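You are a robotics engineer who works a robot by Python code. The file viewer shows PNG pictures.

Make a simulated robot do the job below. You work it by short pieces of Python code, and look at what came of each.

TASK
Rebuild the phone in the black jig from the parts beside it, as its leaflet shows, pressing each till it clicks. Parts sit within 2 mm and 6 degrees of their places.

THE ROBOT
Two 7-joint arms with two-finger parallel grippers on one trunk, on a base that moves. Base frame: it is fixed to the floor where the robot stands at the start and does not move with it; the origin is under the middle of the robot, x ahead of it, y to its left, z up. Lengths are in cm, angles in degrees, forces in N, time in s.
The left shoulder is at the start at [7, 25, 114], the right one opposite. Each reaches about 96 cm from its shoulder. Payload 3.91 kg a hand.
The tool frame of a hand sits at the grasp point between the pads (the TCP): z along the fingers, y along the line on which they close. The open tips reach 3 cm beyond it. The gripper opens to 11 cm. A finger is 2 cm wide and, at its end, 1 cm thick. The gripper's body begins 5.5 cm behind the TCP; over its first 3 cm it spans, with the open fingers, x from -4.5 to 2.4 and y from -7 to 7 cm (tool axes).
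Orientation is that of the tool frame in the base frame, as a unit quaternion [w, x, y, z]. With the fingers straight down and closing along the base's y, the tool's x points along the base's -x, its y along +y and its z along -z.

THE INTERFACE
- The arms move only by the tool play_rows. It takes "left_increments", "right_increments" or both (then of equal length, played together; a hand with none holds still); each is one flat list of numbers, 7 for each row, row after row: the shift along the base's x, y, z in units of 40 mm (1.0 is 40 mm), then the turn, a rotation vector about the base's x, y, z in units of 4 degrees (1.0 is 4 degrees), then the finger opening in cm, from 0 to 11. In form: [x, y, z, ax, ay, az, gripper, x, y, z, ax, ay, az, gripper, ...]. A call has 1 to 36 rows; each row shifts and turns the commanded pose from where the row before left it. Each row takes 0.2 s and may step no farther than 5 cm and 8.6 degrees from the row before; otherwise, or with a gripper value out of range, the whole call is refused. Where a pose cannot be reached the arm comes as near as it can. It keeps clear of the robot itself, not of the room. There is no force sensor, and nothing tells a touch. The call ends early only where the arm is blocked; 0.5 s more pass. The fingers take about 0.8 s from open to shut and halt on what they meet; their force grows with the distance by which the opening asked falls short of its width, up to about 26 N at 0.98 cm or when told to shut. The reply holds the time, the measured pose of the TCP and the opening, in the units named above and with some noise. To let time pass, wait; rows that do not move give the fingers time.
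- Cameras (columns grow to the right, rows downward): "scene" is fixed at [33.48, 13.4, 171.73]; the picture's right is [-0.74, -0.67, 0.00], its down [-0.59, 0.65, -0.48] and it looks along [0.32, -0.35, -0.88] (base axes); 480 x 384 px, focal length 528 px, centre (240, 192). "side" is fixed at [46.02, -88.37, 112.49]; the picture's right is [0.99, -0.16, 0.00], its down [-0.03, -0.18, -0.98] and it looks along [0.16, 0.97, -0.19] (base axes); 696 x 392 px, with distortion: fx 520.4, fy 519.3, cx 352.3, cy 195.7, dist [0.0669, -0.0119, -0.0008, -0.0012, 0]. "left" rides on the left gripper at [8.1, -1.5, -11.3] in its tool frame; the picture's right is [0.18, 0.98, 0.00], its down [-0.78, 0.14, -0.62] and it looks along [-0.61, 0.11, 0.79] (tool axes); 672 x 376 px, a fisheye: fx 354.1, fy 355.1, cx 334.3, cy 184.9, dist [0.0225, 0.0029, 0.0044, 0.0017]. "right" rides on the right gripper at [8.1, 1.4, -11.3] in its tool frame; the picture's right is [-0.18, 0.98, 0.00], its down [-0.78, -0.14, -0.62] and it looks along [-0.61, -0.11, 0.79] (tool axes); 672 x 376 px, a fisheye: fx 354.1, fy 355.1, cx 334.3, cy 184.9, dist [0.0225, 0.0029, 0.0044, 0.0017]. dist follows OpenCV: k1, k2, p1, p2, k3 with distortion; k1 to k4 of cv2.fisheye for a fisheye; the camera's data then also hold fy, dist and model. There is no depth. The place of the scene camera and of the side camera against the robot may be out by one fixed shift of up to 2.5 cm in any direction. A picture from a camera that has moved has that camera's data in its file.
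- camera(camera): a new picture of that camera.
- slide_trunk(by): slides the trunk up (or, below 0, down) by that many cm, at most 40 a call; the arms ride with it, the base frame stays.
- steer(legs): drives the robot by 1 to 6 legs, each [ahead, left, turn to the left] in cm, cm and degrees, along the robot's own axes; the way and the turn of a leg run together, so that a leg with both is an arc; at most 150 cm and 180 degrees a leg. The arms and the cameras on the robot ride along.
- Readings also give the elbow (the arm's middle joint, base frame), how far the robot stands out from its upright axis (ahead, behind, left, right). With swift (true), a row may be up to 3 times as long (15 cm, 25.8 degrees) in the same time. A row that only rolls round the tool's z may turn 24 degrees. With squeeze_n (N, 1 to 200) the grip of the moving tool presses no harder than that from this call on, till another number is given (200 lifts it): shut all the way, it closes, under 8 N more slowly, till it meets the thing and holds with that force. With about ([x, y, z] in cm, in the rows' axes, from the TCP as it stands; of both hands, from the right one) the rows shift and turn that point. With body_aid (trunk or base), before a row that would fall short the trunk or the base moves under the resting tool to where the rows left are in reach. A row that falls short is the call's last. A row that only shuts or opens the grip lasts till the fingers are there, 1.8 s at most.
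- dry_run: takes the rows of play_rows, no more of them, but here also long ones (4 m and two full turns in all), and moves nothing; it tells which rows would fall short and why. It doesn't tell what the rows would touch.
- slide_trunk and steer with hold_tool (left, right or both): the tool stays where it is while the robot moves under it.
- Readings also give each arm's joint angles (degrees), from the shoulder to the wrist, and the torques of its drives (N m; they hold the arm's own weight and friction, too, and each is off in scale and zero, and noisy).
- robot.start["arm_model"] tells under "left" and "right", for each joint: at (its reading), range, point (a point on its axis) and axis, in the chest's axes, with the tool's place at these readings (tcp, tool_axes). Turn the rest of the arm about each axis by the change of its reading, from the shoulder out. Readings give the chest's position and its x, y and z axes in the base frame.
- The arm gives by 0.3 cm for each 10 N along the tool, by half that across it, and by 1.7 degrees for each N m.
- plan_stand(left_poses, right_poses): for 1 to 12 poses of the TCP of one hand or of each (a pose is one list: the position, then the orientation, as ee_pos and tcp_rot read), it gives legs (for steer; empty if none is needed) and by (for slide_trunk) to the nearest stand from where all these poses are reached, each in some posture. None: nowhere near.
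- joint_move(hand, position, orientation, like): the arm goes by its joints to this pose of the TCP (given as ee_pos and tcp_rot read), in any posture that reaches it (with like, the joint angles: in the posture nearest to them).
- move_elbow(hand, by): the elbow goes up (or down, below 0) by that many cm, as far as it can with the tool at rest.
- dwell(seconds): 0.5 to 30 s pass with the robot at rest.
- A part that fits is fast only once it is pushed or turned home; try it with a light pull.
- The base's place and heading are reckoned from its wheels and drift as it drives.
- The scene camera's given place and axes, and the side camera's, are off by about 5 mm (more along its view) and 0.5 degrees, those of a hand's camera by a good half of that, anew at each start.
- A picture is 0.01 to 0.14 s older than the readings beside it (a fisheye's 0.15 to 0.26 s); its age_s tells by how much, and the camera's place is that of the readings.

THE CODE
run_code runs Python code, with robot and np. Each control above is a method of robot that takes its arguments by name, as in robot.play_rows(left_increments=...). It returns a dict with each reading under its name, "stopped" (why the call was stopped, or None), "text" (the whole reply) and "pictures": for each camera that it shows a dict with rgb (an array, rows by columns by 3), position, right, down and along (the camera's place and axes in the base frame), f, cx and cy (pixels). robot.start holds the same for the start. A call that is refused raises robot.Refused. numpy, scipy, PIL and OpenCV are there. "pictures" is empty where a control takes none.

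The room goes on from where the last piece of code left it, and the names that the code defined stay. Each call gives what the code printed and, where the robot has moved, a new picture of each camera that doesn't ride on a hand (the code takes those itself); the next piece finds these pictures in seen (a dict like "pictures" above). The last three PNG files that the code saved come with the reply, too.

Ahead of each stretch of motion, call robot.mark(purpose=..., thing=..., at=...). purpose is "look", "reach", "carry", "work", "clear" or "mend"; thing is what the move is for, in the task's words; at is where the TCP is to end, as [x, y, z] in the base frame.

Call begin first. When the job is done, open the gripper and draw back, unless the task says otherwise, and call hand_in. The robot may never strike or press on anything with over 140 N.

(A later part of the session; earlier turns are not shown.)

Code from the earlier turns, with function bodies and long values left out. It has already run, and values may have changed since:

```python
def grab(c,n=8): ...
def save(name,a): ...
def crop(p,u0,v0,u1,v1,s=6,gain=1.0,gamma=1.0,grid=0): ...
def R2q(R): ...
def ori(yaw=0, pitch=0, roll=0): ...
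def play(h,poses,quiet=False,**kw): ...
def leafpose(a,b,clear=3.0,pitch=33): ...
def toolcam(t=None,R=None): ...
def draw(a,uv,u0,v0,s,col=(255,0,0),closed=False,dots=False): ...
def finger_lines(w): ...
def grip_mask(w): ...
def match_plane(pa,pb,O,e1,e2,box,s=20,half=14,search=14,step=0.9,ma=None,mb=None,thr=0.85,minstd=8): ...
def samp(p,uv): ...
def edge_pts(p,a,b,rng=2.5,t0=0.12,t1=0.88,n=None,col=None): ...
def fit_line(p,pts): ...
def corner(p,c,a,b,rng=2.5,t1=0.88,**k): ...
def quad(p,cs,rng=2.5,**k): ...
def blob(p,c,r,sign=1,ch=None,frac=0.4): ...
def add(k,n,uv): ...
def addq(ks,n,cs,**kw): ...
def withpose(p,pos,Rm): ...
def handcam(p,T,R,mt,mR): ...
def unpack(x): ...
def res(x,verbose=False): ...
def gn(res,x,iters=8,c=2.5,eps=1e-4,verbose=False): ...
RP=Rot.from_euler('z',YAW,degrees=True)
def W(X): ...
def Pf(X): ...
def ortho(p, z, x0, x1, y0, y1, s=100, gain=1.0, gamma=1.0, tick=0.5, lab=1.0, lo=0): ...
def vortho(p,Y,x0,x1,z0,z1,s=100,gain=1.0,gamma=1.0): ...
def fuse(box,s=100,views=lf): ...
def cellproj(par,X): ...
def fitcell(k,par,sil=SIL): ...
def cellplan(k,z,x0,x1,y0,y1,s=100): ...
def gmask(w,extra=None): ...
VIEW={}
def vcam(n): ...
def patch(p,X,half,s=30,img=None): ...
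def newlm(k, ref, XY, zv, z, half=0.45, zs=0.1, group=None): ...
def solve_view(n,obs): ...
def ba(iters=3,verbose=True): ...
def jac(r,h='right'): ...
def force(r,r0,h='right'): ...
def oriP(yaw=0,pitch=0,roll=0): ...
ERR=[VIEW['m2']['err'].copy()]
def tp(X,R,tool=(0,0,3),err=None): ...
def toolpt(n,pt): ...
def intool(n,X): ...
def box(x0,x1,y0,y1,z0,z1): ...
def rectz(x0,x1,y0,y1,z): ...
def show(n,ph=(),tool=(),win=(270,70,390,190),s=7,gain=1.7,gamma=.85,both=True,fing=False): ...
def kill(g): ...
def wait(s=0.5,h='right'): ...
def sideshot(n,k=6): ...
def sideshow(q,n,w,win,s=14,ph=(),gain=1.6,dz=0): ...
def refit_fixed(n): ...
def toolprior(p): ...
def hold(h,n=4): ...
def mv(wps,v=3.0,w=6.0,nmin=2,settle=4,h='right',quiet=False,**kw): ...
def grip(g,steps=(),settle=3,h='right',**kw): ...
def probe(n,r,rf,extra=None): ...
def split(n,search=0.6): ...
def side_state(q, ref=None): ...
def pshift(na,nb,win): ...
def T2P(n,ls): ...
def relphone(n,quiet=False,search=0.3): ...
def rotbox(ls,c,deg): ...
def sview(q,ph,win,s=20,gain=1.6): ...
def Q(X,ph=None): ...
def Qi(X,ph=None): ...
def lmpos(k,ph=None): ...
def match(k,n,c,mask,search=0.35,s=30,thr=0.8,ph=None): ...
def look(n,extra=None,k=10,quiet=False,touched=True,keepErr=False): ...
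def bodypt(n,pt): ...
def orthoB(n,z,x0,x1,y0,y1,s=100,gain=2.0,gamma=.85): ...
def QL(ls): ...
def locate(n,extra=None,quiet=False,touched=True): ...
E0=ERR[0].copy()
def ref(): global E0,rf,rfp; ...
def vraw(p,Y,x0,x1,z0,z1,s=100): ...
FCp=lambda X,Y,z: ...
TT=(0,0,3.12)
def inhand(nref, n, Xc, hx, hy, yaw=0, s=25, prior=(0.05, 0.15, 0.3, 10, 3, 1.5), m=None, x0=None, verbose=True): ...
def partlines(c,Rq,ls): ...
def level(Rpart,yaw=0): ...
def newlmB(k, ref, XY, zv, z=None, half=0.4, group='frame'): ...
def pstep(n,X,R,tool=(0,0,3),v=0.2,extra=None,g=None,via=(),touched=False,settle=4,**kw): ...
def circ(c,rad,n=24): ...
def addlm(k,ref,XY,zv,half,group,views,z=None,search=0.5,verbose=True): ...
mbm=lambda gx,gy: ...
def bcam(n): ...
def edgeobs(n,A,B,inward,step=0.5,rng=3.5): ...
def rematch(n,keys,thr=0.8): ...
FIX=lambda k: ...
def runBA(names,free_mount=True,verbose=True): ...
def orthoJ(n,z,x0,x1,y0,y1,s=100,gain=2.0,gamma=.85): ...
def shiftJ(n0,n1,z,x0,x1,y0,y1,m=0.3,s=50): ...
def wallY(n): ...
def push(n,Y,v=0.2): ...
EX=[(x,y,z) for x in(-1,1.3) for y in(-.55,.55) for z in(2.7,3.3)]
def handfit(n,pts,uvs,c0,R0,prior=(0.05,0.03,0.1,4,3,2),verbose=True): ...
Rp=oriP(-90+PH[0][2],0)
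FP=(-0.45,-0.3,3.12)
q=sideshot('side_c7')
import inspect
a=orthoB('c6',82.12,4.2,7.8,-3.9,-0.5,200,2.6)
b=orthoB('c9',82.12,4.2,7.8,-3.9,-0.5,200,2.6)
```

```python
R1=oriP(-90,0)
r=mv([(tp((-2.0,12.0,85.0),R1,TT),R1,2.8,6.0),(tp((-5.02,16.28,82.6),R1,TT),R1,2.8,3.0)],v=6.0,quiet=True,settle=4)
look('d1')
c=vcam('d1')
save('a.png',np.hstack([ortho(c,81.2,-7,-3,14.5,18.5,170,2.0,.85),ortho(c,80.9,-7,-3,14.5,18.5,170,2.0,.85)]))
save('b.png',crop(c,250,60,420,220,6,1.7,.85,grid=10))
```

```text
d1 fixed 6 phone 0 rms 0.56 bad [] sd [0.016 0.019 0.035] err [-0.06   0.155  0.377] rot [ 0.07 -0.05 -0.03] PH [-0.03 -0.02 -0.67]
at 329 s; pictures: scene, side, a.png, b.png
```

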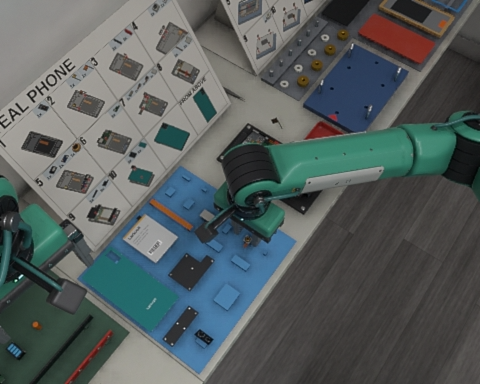

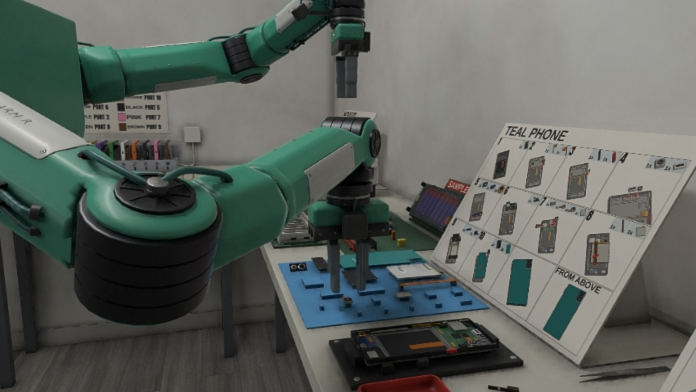

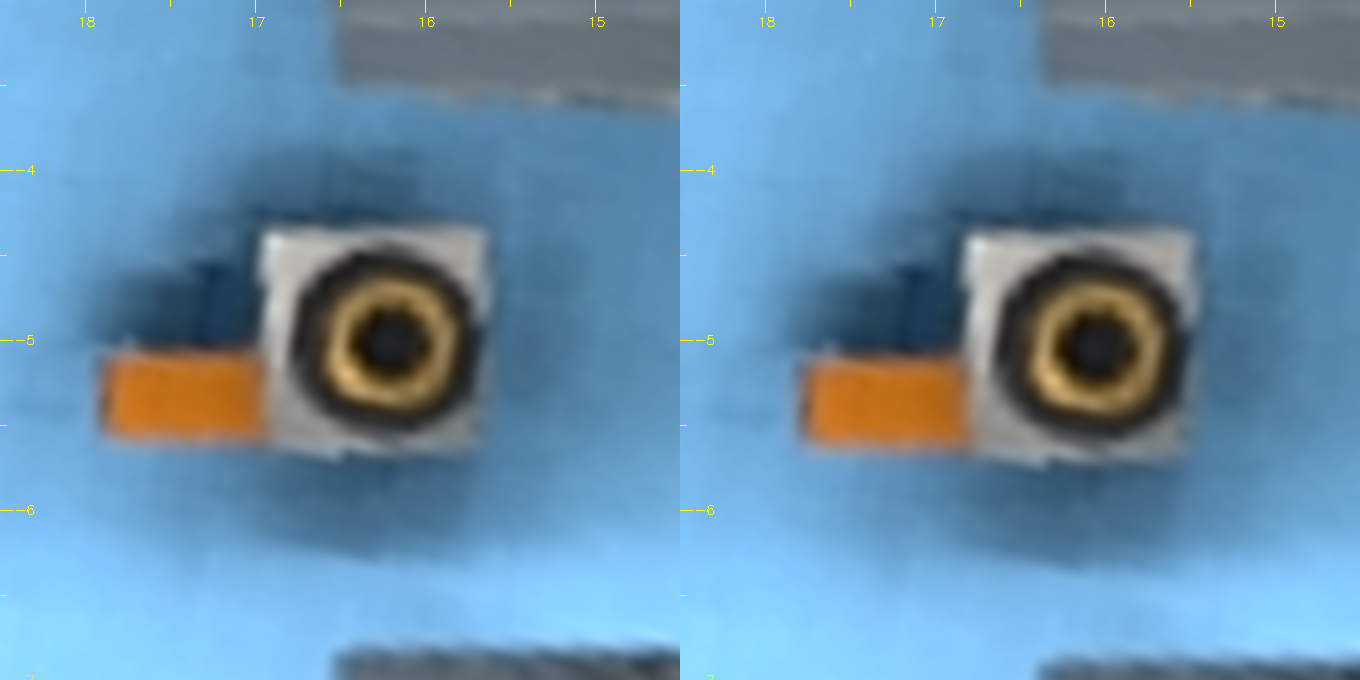

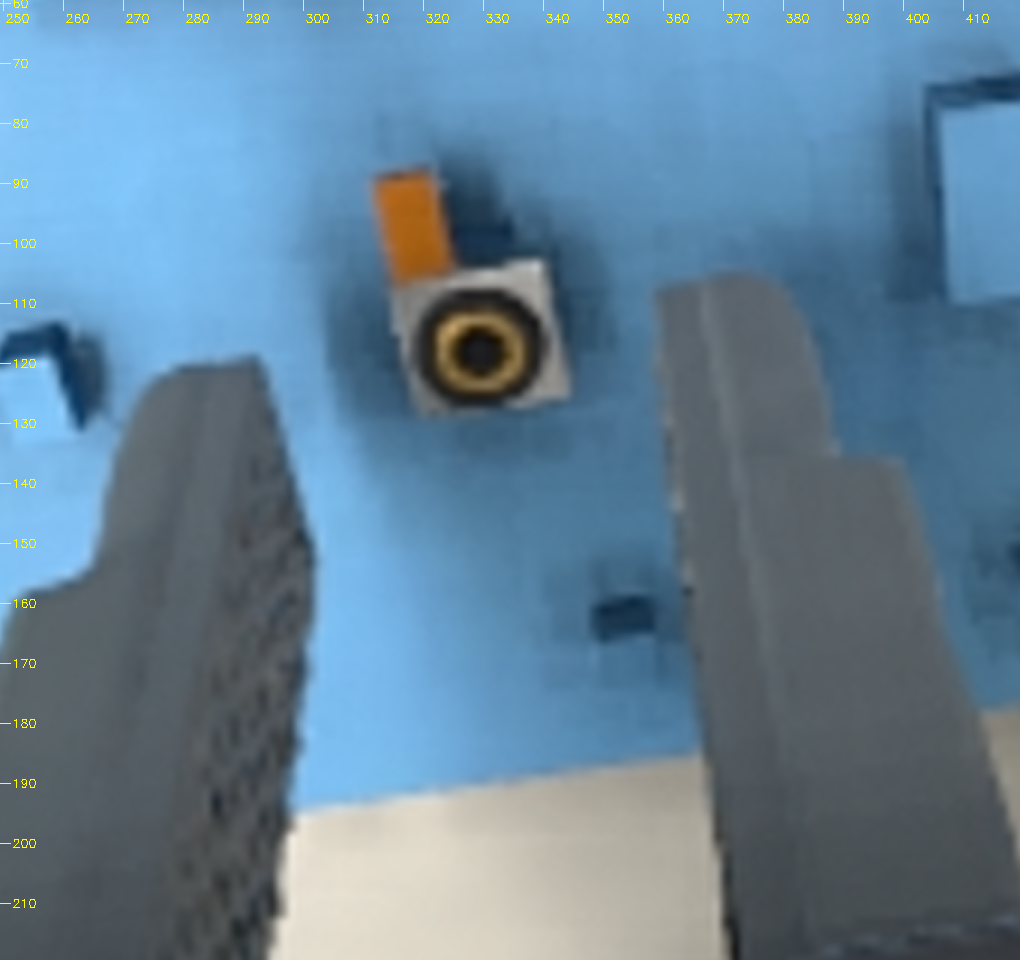

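```python
print([ (n,toolpt(n,TT).round(2)) for n in ['c1','c2','c3','c4','c5','c6']])
r=mv([(tp((-5.0,16.28,80.97),R1,TT),R1,2.0)],v=1.5,quiet=True,settle=4)
look('d2'); print(toolpt('d2',TT), r['right_width'])
c=vcam('d2')
save('a.png',np.hstack([ortho(c,81.2,-7,-3,14.5,18.5,170,2.0,.85),ortho(vcam('d1'),81.2,-7,-3,14.5,18.5,170,2.0,.85)]))
save('b.png',show('d2',ph=[rectz(-5.65,-4.35,15.63,16.93,81.18)],fing=True))
```

```text
[('c1', array([-8.58, 16.68, 82.07])), ('c2', array([-8.96, 16.47, 80.95])), ('c3', array([-8.96, 16.47, 80.95])), ('c4', array([ 5.4 , -2.04, 82.76])), ('c5', array([ 5.44, -2.16, 82.07])), ('c6', array([ 5.31, -2.29, 82.61]))]
d2 fixed 6 phone 0 rms 0.57 bad [] sd [0.015 0.019 0.032] err [-0.054  0.122  0.414] rot [ 0.08  0.05 -0.05] PH [-0.03 -0.02 -0.67]
[-4.99632161 16.25110455 81.00722958] 2.11
at 331 s; pictures: scene, side, a.png, b.png
```

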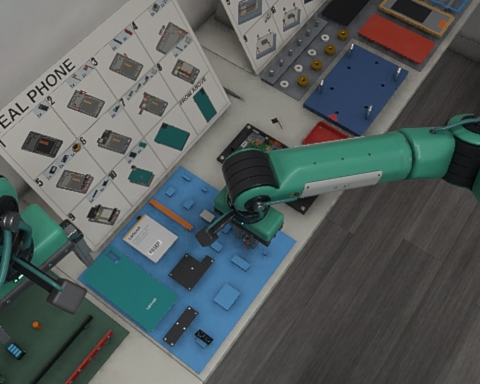

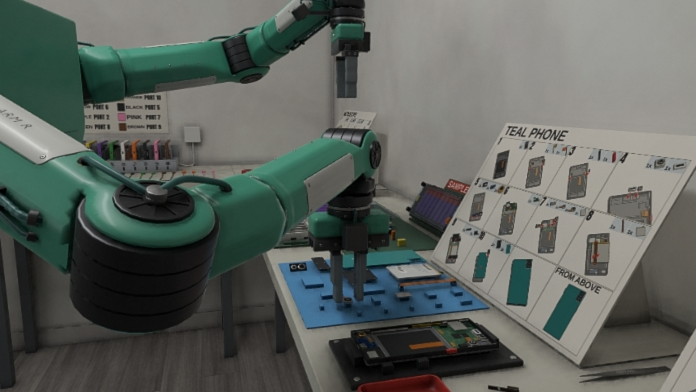

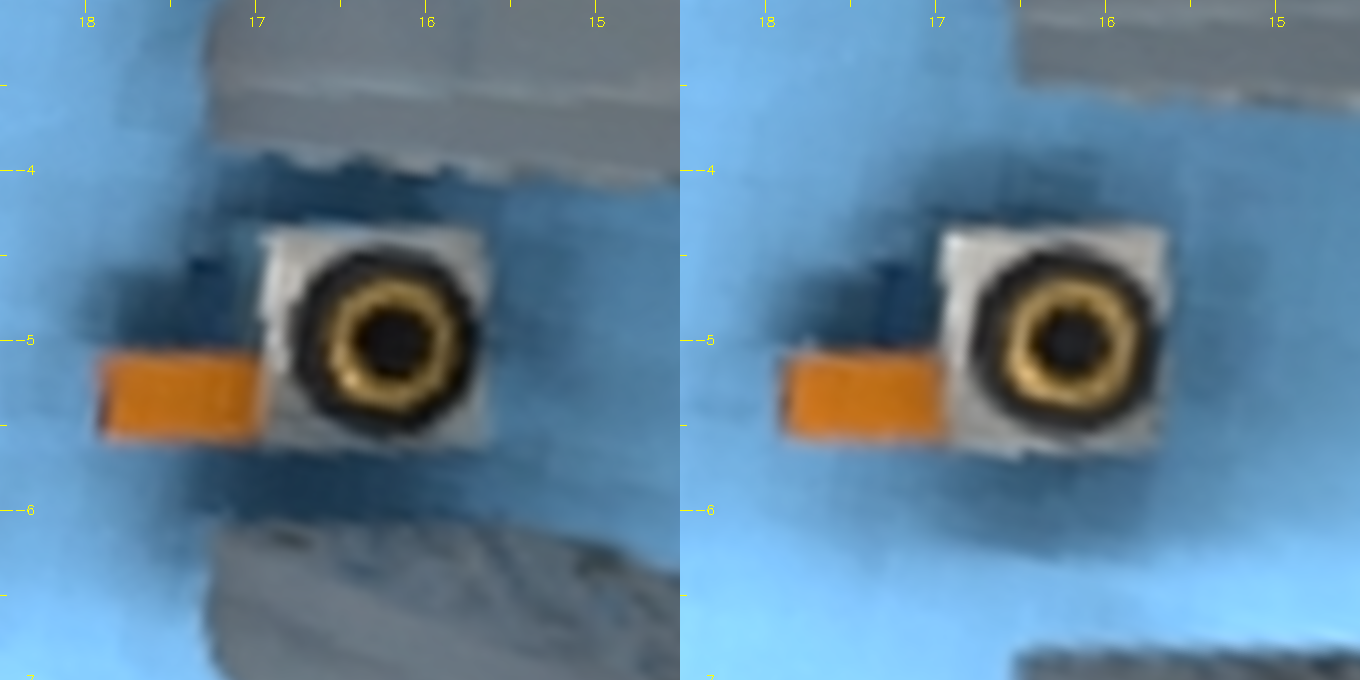

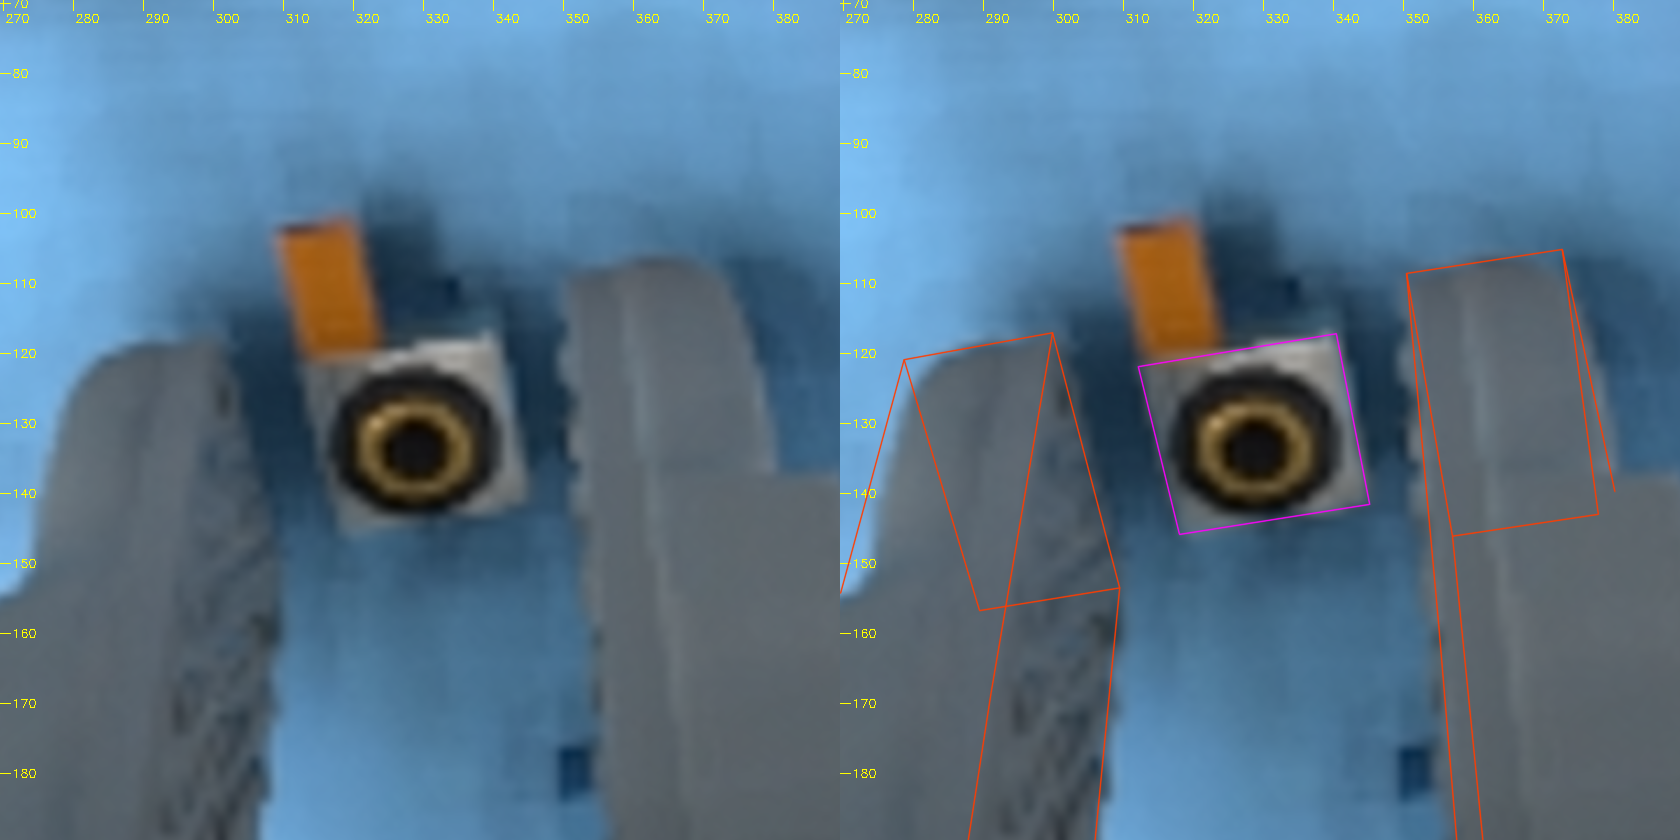

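```python
p=tp((-5.0,16.28,80.93),R1,TT)
r=play('right',[(p,R1,2.0)]*2,True)
r=grip(0,settle=3,squeeze_n=5)
kill('maincam')
look('d3'); print(toolpt('d3',TT), r['right_width'])
cM,RM=inhand('d2','d3',(-5.0,16.28,81.2),0.6,0.6)
save('a.png',np.hstack([ortho(vcam('d3'),81.2,-7,-3,14.5,18.5,170,2.0,.85),ortho(vcam('d2'),81.2,-7,-3,14.5,18.5,170,2.0,.85)]))
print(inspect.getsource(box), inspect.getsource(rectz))
```

```text
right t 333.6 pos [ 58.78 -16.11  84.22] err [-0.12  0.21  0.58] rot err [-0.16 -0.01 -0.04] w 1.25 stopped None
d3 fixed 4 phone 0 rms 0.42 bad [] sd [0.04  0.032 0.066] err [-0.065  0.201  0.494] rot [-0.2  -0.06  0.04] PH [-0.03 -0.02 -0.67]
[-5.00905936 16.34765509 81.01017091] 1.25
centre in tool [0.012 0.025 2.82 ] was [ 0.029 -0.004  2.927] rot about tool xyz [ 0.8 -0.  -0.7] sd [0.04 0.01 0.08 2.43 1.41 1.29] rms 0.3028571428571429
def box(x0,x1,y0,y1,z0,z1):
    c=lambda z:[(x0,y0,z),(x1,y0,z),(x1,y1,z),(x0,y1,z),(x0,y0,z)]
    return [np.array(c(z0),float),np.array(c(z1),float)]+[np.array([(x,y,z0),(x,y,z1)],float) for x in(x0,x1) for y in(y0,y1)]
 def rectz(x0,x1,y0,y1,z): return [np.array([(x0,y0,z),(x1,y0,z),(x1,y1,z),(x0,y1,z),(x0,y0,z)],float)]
at 334 s; pictures: scene, side, a.png
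```

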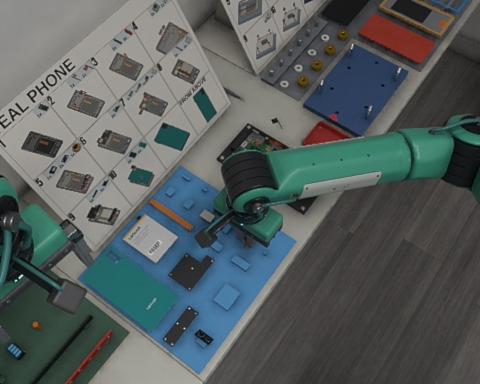

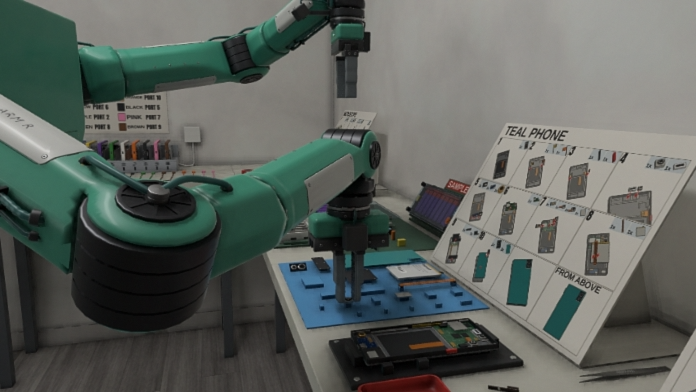

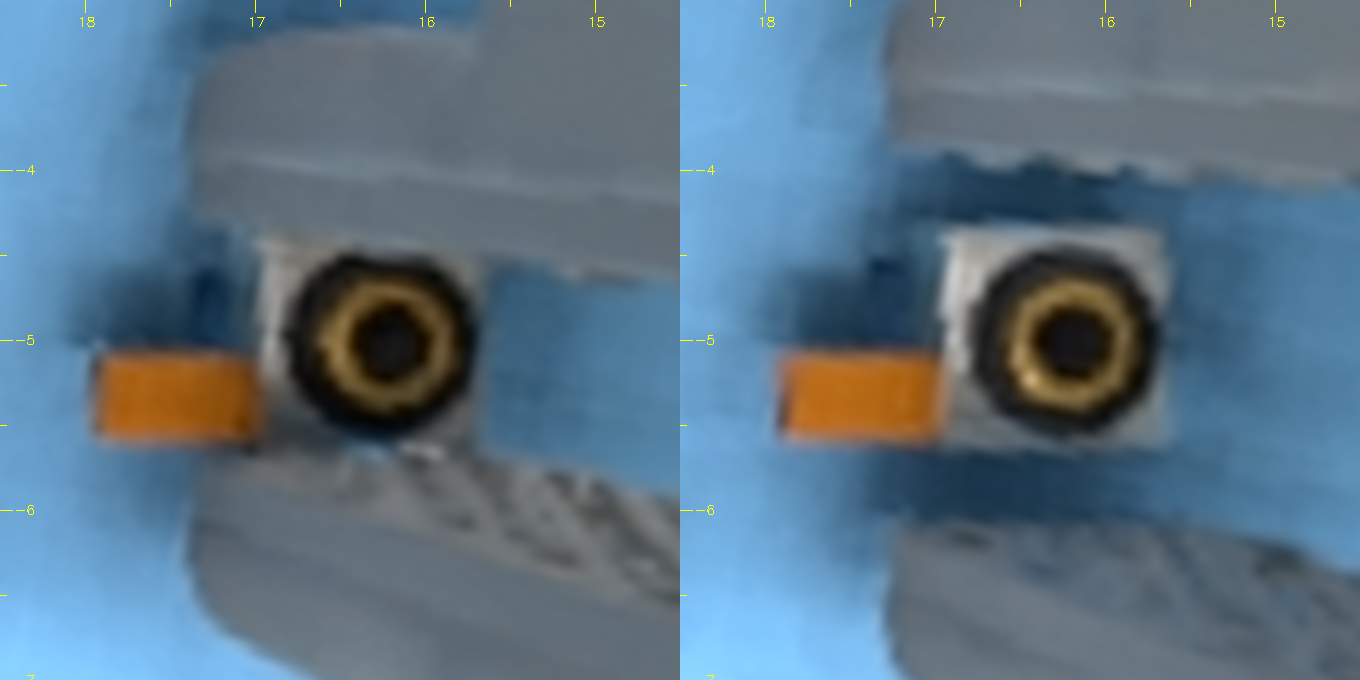

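```python
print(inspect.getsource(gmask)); print(type(EX), EX)
RMh=level(RM); print('hand ori', (RMh*oriP(-90).inv()).as_rotvec(degrees=True).round(1))
```

```text
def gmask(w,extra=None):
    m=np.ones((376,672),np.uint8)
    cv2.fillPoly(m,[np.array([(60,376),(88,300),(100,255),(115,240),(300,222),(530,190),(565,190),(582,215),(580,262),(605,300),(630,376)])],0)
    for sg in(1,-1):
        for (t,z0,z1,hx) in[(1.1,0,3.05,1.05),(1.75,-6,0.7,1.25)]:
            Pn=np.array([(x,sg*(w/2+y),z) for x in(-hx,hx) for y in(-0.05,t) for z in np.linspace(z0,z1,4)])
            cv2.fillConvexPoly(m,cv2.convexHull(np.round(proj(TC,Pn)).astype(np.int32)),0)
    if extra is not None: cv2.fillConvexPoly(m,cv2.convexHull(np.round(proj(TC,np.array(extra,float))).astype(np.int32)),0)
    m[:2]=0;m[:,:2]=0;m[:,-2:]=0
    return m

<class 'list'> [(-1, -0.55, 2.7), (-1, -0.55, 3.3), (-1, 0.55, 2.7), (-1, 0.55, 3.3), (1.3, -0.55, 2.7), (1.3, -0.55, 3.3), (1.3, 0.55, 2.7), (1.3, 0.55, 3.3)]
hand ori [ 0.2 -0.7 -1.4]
at 334 s; pictures: none, as the robot has not moved
```

```python
EX=[(x,y,z) for x in(-0.8,1.7) for y in(-0.7,0.7) for z in(2.6,3.3)]
cM=np.array([0.012,0.0,2.83]); ERR[0]=VIEW['d2']['err'].copy()
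robot.mark(purpose='carry',thing='main camera',at=tp(Q((6.84,-2.55,82.62)),Rp,cM).round(1).tolist())
r=mv([(tp((-5.0,16.28,83.2),R1,cM),R1,None,2.0),(tp((-3.5,14.0,85.0),R1,cM),R1,None,4.0),(tp(Q((6.0,-1.3,85.0)),Rp,cM),Rp,None,6.0),(tp(Q((6.84,-2.55,83.4)),Rp,cM),Rp,None,2.0)],quiet=True,settle=4)
look('d4',extra=EX); print(bodypt('d4',cM),bodypt('d4',TT), r['right_width'])
c2_,RM2=inhand('d2','d4',(-5.0,16.28,81.2),0.6,0.6)
save('a.png',show('d4',ph=QL(rectz(6.19,7.49,-3.2,-1.9,82.05)+rectz(6.27,6.75,-1.6,-1.0,81.82)),tool=rectz(-0.65,0.65,-0.65,0.65,2.83),fing=True))
save('b.png',orthoB('d4',81.82,3.5,8.6,-4.5,1,200,2.4))
```

```text
d4 fixed 3 phone 19 rms 0.51 bad ['sp2'] sd [0.024 0.023 0.024] err [-0.048  0.15   0.443] rot [ 0.14 -0.09 -0.09] PH [-0.01 -0.02 -0.68]
[ 6.82860032 -2.51352389 83.4294472 ] [ 6.8290725  -2.52484766 83.13942039] 0.0
code109:7: RuntimeWarning: Mean of empty slice.
  a=np.sqrt(np.maximum(a,0)); a=cv2.GaussianBlur(a,(0,0),1.3)-cv2.GaussianBlur(a,(0,0),7); return a/np.sqrt((a[M]**2).mean())
numpy/_core/_methods.py:144: RuntimeWarning: invalid value encountered in divide
  ret = ret.dtype.type(ret / rcount)
code109:18: RuntimeWarning: Mean of empty slice.
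  if verbose: print('centre in tool',(c0+x[:3]).round(3),'was',c0.round(3),'rot about tool xyz',x[3:].round(1),'sd',np.sqrt(np.diag(np.linalg.inv(so.jac.T@so.jac))).round(2),'rms',np.sqrt((so.fun[:-6]**2).mean()).round(3)/0.35)
numpy/_core/_methods.py:144: RuntimeWarning: invalid value encountered in scalar divide
  ret = ret.dtype.type(ret / rcount)
centre in tool [0.029 0.    2.927] was [ 0.029 -0.004  2.927] rot about tool xyz [0. 0. 0.] sd [ 0.05  0.15  0.3  10.    3.    1.5 ] rms nan
at 337 s; pictures: scene, side, a.png, b.png
```

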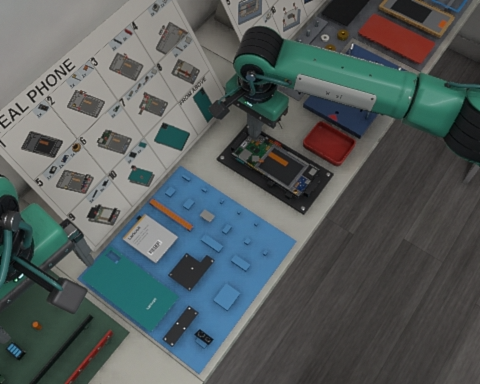

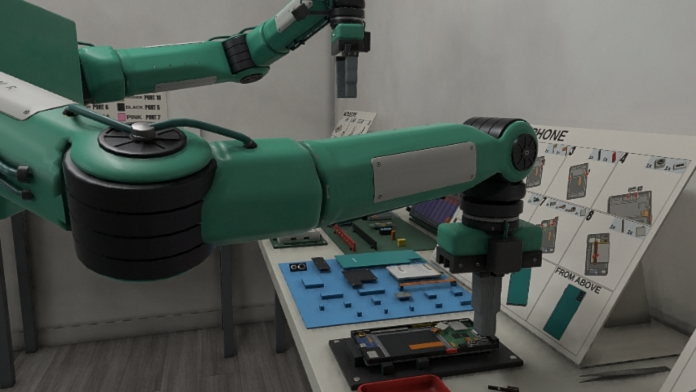

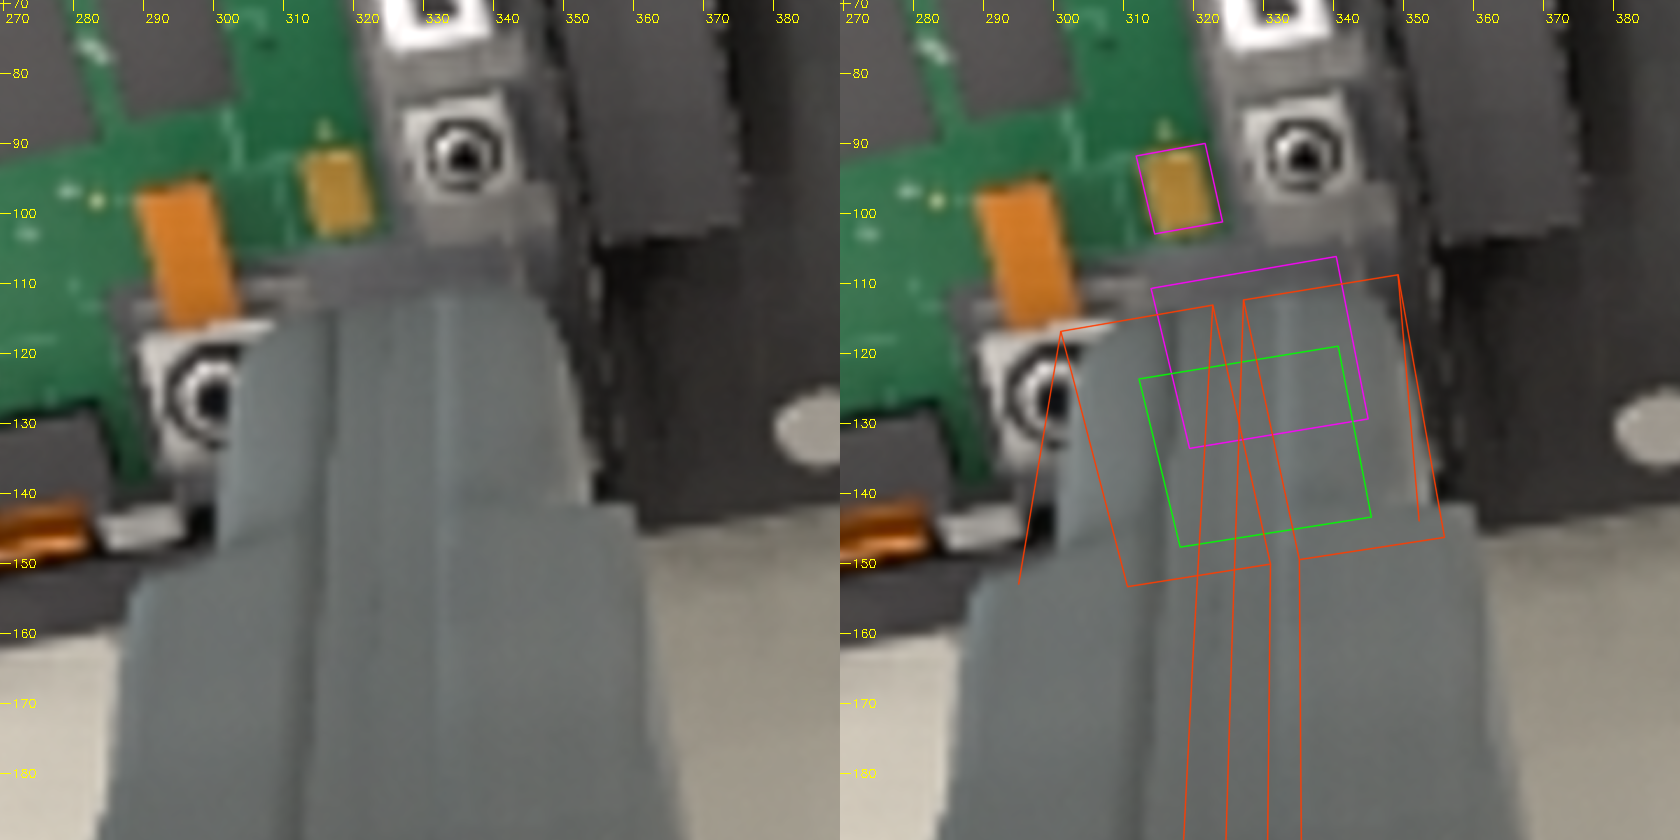

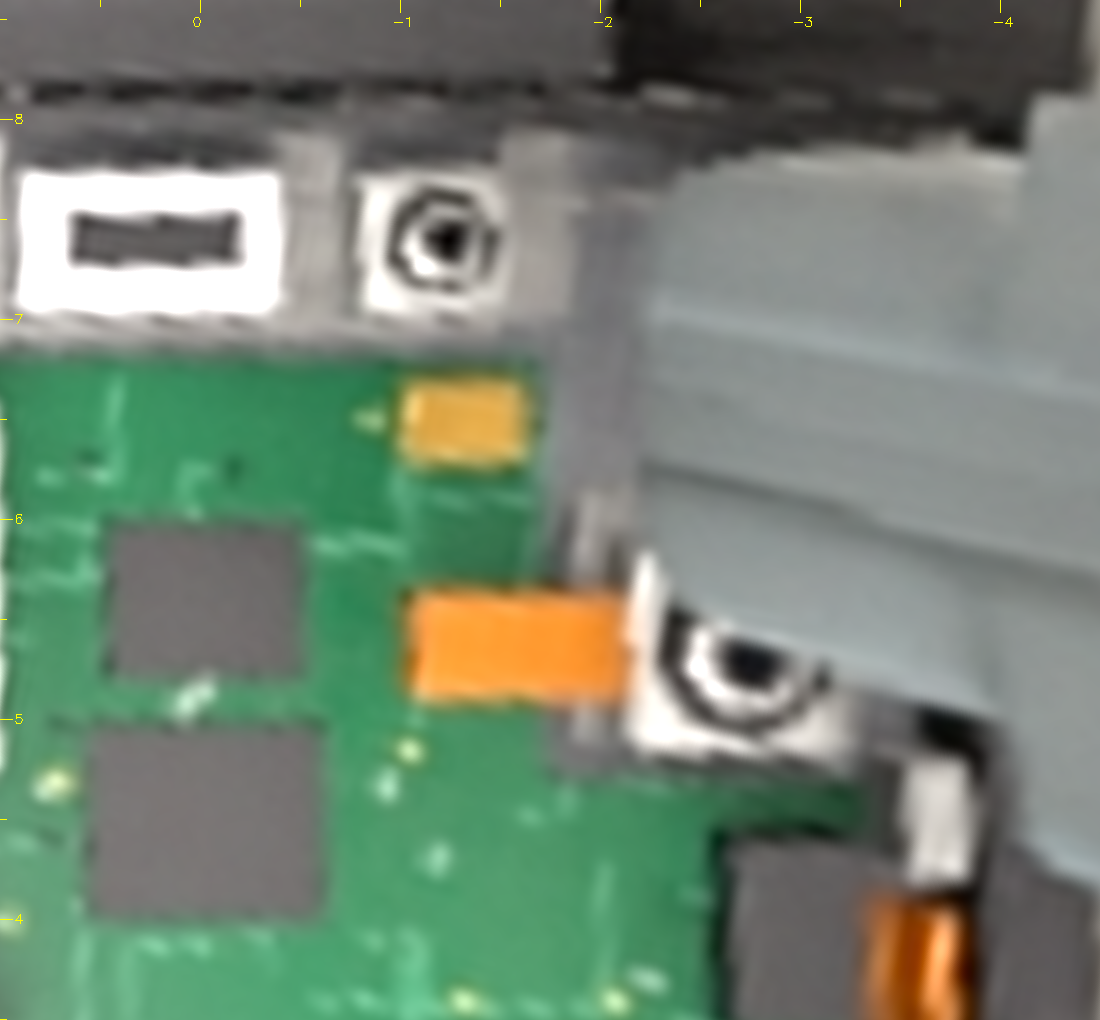

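```python
ps=grab('scene',12); pd=grab('side',12)
save('a.png',crop(ps,150,130,340,300,7,1.4,.9,grid=10))
save('b.png',crop(pd,270,240,520,392,6,1.6,.85,grid=10))
save('c.png',crop(vcam('d4'),0,0,672,376,2,1.5,.85))
```

```text
at 337 s; pictures: a.png, b.png, c.png
```

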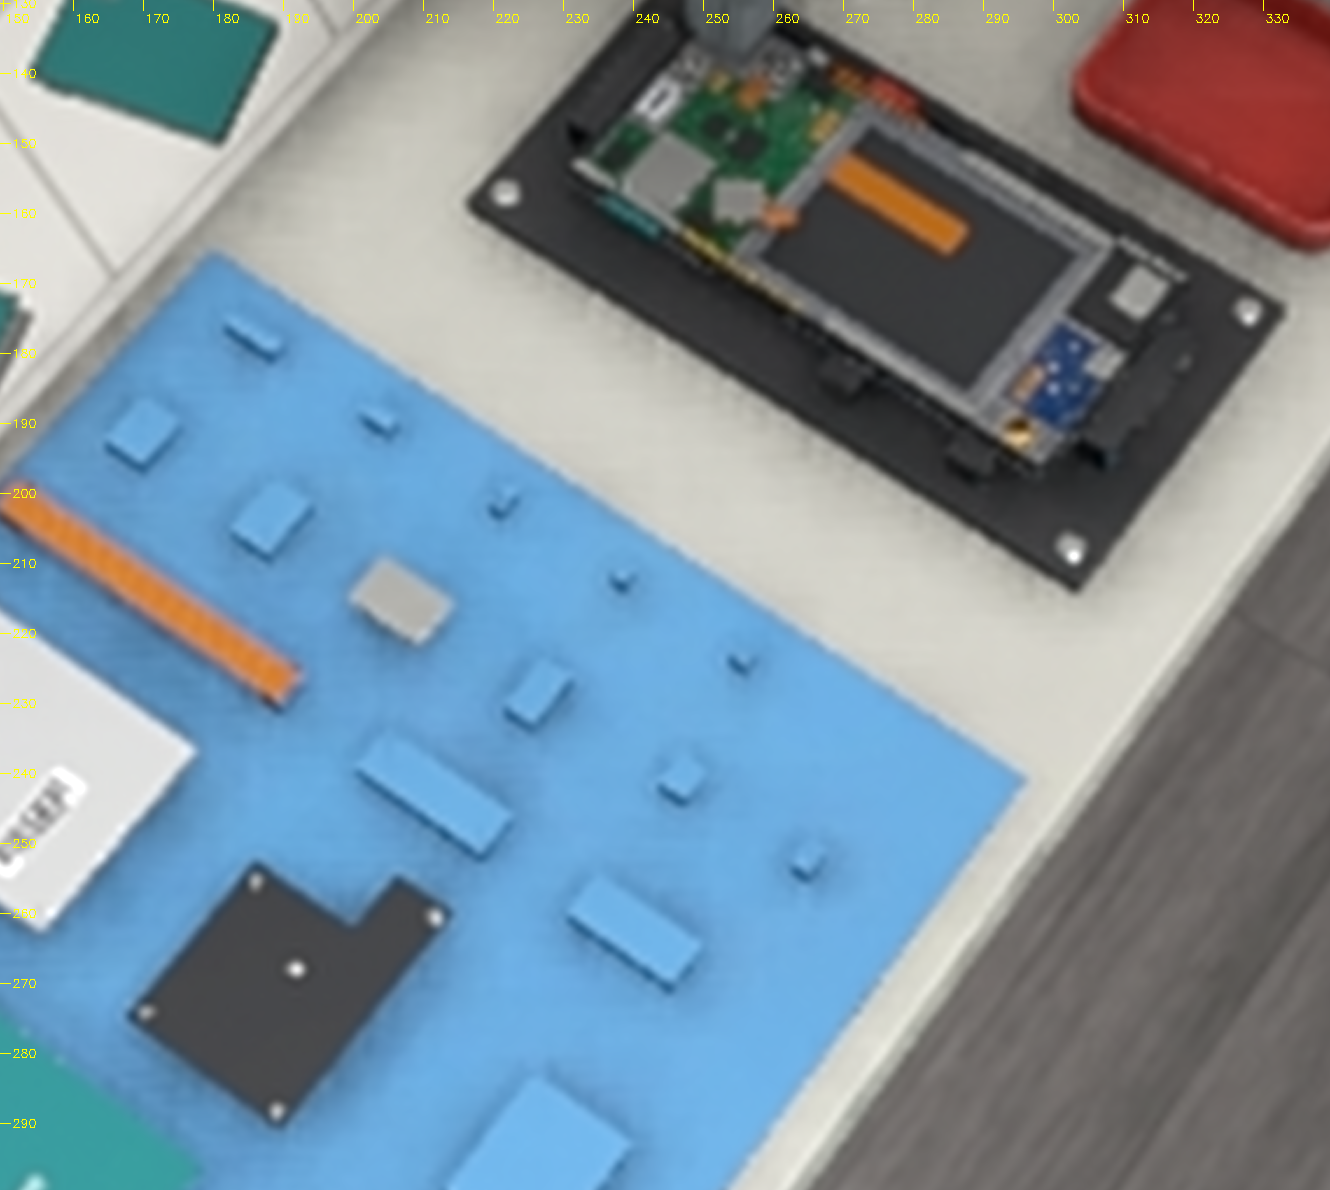

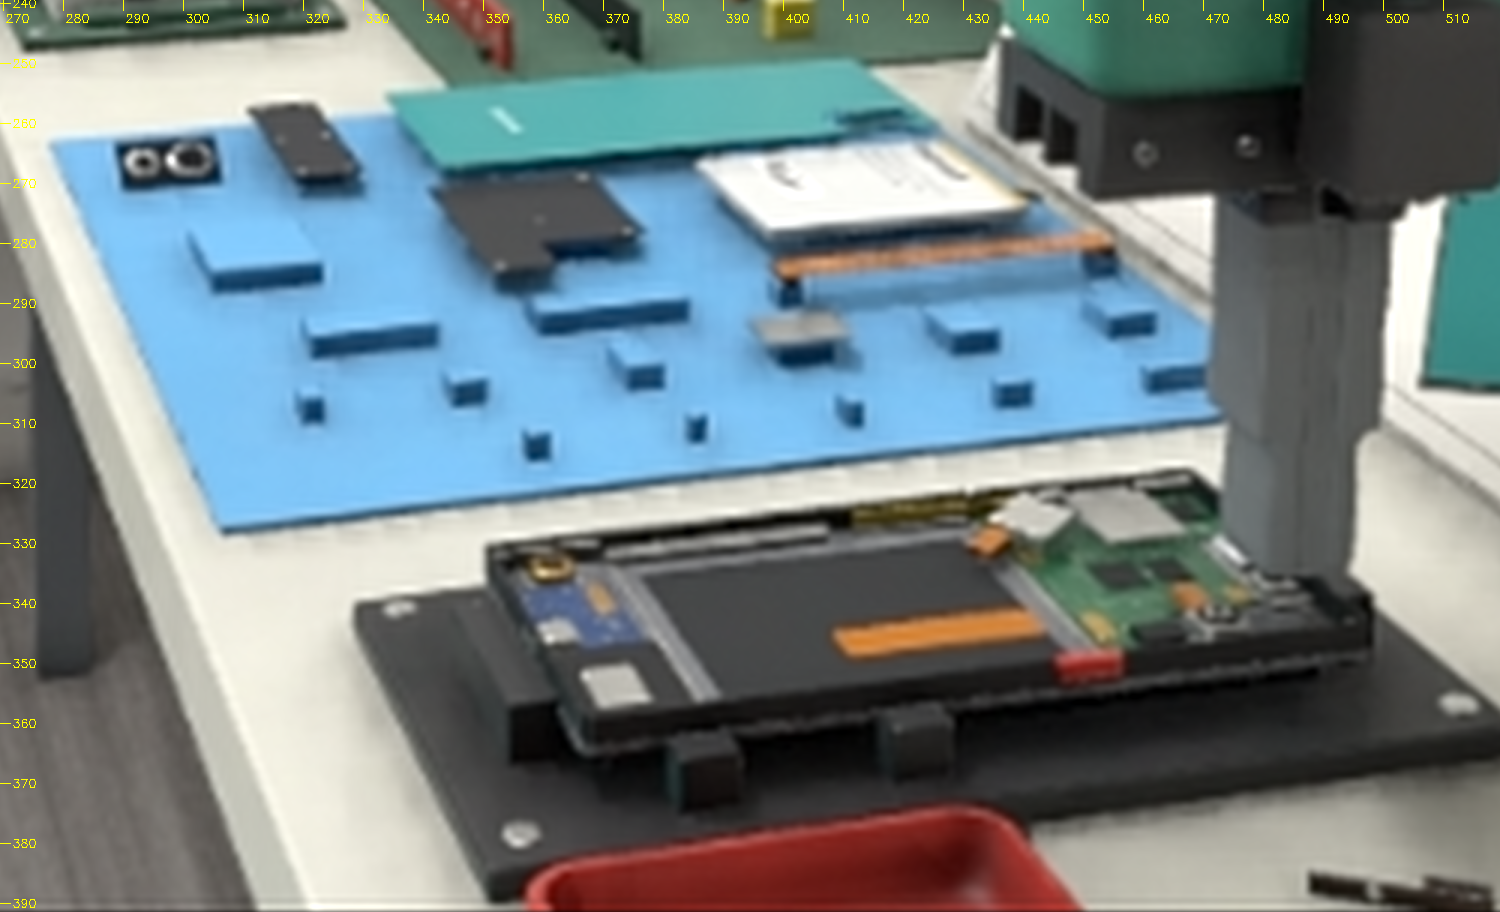

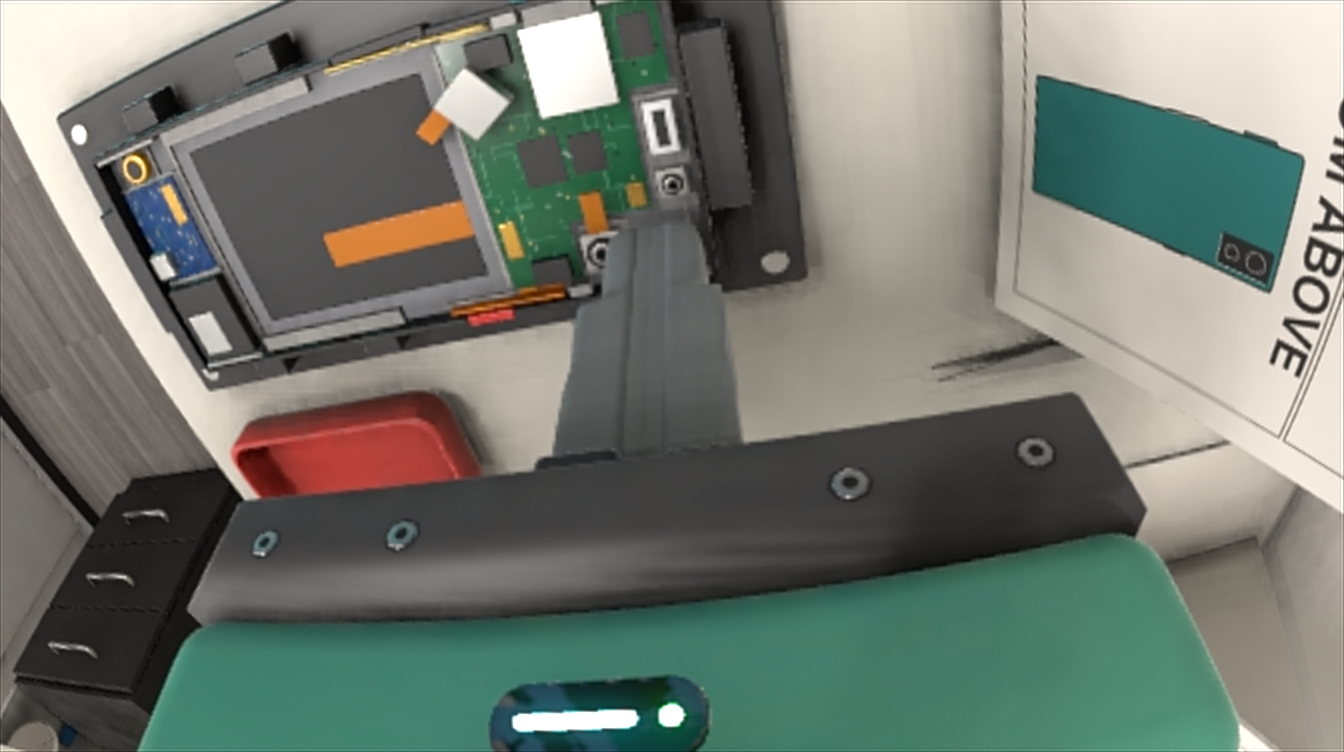

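```python
save('a.png',orthoB('d4',82.3,0.5,6,-0.5,4.5,220,1.5))
save('b.png',crop(vcam('d4'),195,15,275,85,14,1.4,.9,grid=5))
save('c.png',crop(pd,420,312,465,342,24,1.5,.85,grid=5))
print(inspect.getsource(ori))
for n in ['e1','e2','e3','e4','e7','e8','e9','e10','e11','e12','e13','e14','e15','e16','e17','e18','e19']:
    v=VIEW[n]; Rr=RP.inv()*v['R']; print(n,toolpt(n,TT).round(2),'f',Rr.apply([0,0,1]).round(2),'x',Rr.apply([1,0,0]).round(2),'w',round(v['w'],2))
print(Pf(vcam('d4')['position']), Pf(pd['position']), Pf(ps['position']))
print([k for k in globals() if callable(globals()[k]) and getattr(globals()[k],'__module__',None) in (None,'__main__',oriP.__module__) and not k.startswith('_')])
```

```text
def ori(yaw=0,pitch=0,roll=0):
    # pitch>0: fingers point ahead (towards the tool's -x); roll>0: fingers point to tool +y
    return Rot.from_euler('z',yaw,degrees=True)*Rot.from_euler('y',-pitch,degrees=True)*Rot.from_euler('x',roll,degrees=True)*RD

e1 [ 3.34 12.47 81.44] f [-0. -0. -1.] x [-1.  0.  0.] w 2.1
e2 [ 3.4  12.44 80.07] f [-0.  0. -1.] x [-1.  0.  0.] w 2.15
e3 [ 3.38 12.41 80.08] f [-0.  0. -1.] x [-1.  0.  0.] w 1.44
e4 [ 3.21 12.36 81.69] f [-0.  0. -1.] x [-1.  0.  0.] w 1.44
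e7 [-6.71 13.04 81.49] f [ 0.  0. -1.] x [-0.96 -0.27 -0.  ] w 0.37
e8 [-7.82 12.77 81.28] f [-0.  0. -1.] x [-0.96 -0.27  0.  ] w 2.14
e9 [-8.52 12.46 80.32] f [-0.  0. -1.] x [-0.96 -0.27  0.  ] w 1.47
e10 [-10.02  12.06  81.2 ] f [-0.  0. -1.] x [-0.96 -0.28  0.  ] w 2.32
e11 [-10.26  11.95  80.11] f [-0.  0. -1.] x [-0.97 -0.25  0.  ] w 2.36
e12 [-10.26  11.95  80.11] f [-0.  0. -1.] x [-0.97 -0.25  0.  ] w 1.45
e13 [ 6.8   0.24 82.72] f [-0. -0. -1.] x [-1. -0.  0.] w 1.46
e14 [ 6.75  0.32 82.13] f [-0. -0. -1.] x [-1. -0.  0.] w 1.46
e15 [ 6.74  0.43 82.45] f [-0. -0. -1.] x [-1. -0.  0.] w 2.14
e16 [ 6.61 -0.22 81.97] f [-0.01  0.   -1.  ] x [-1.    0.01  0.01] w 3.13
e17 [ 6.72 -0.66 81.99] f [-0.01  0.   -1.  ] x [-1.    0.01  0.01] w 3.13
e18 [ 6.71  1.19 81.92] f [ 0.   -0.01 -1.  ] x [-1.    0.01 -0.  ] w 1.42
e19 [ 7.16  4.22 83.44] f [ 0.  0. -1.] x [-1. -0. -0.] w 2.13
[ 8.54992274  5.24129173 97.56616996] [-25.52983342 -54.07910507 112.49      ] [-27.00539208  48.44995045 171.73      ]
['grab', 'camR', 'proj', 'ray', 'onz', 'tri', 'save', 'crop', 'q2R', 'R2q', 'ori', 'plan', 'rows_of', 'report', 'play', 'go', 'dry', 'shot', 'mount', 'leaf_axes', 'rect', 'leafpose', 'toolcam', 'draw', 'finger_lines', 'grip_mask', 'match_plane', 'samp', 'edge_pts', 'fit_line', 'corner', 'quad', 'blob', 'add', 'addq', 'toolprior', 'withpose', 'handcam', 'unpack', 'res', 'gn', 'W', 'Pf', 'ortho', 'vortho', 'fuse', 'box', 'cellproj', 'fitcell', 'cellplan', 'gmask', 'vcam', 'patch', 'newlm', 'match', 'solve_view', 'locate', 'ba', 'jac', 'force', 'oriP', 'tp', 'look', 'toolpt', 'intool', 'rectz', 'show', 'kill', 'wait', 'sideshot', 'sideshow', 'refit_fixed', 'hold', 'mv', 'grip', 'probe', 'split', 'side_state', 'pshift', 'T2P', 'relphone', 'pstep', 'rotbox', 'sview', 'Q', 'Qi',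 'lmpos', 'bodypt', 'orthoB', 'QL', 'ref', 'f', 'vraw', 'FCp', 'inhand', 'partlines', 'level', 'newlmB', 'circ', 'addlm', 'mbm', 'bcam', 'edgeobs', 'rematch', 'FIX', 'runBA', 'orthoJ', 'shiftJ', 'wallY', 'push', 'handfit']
at 337 s; pictures: a.png, b.png, c.png
```

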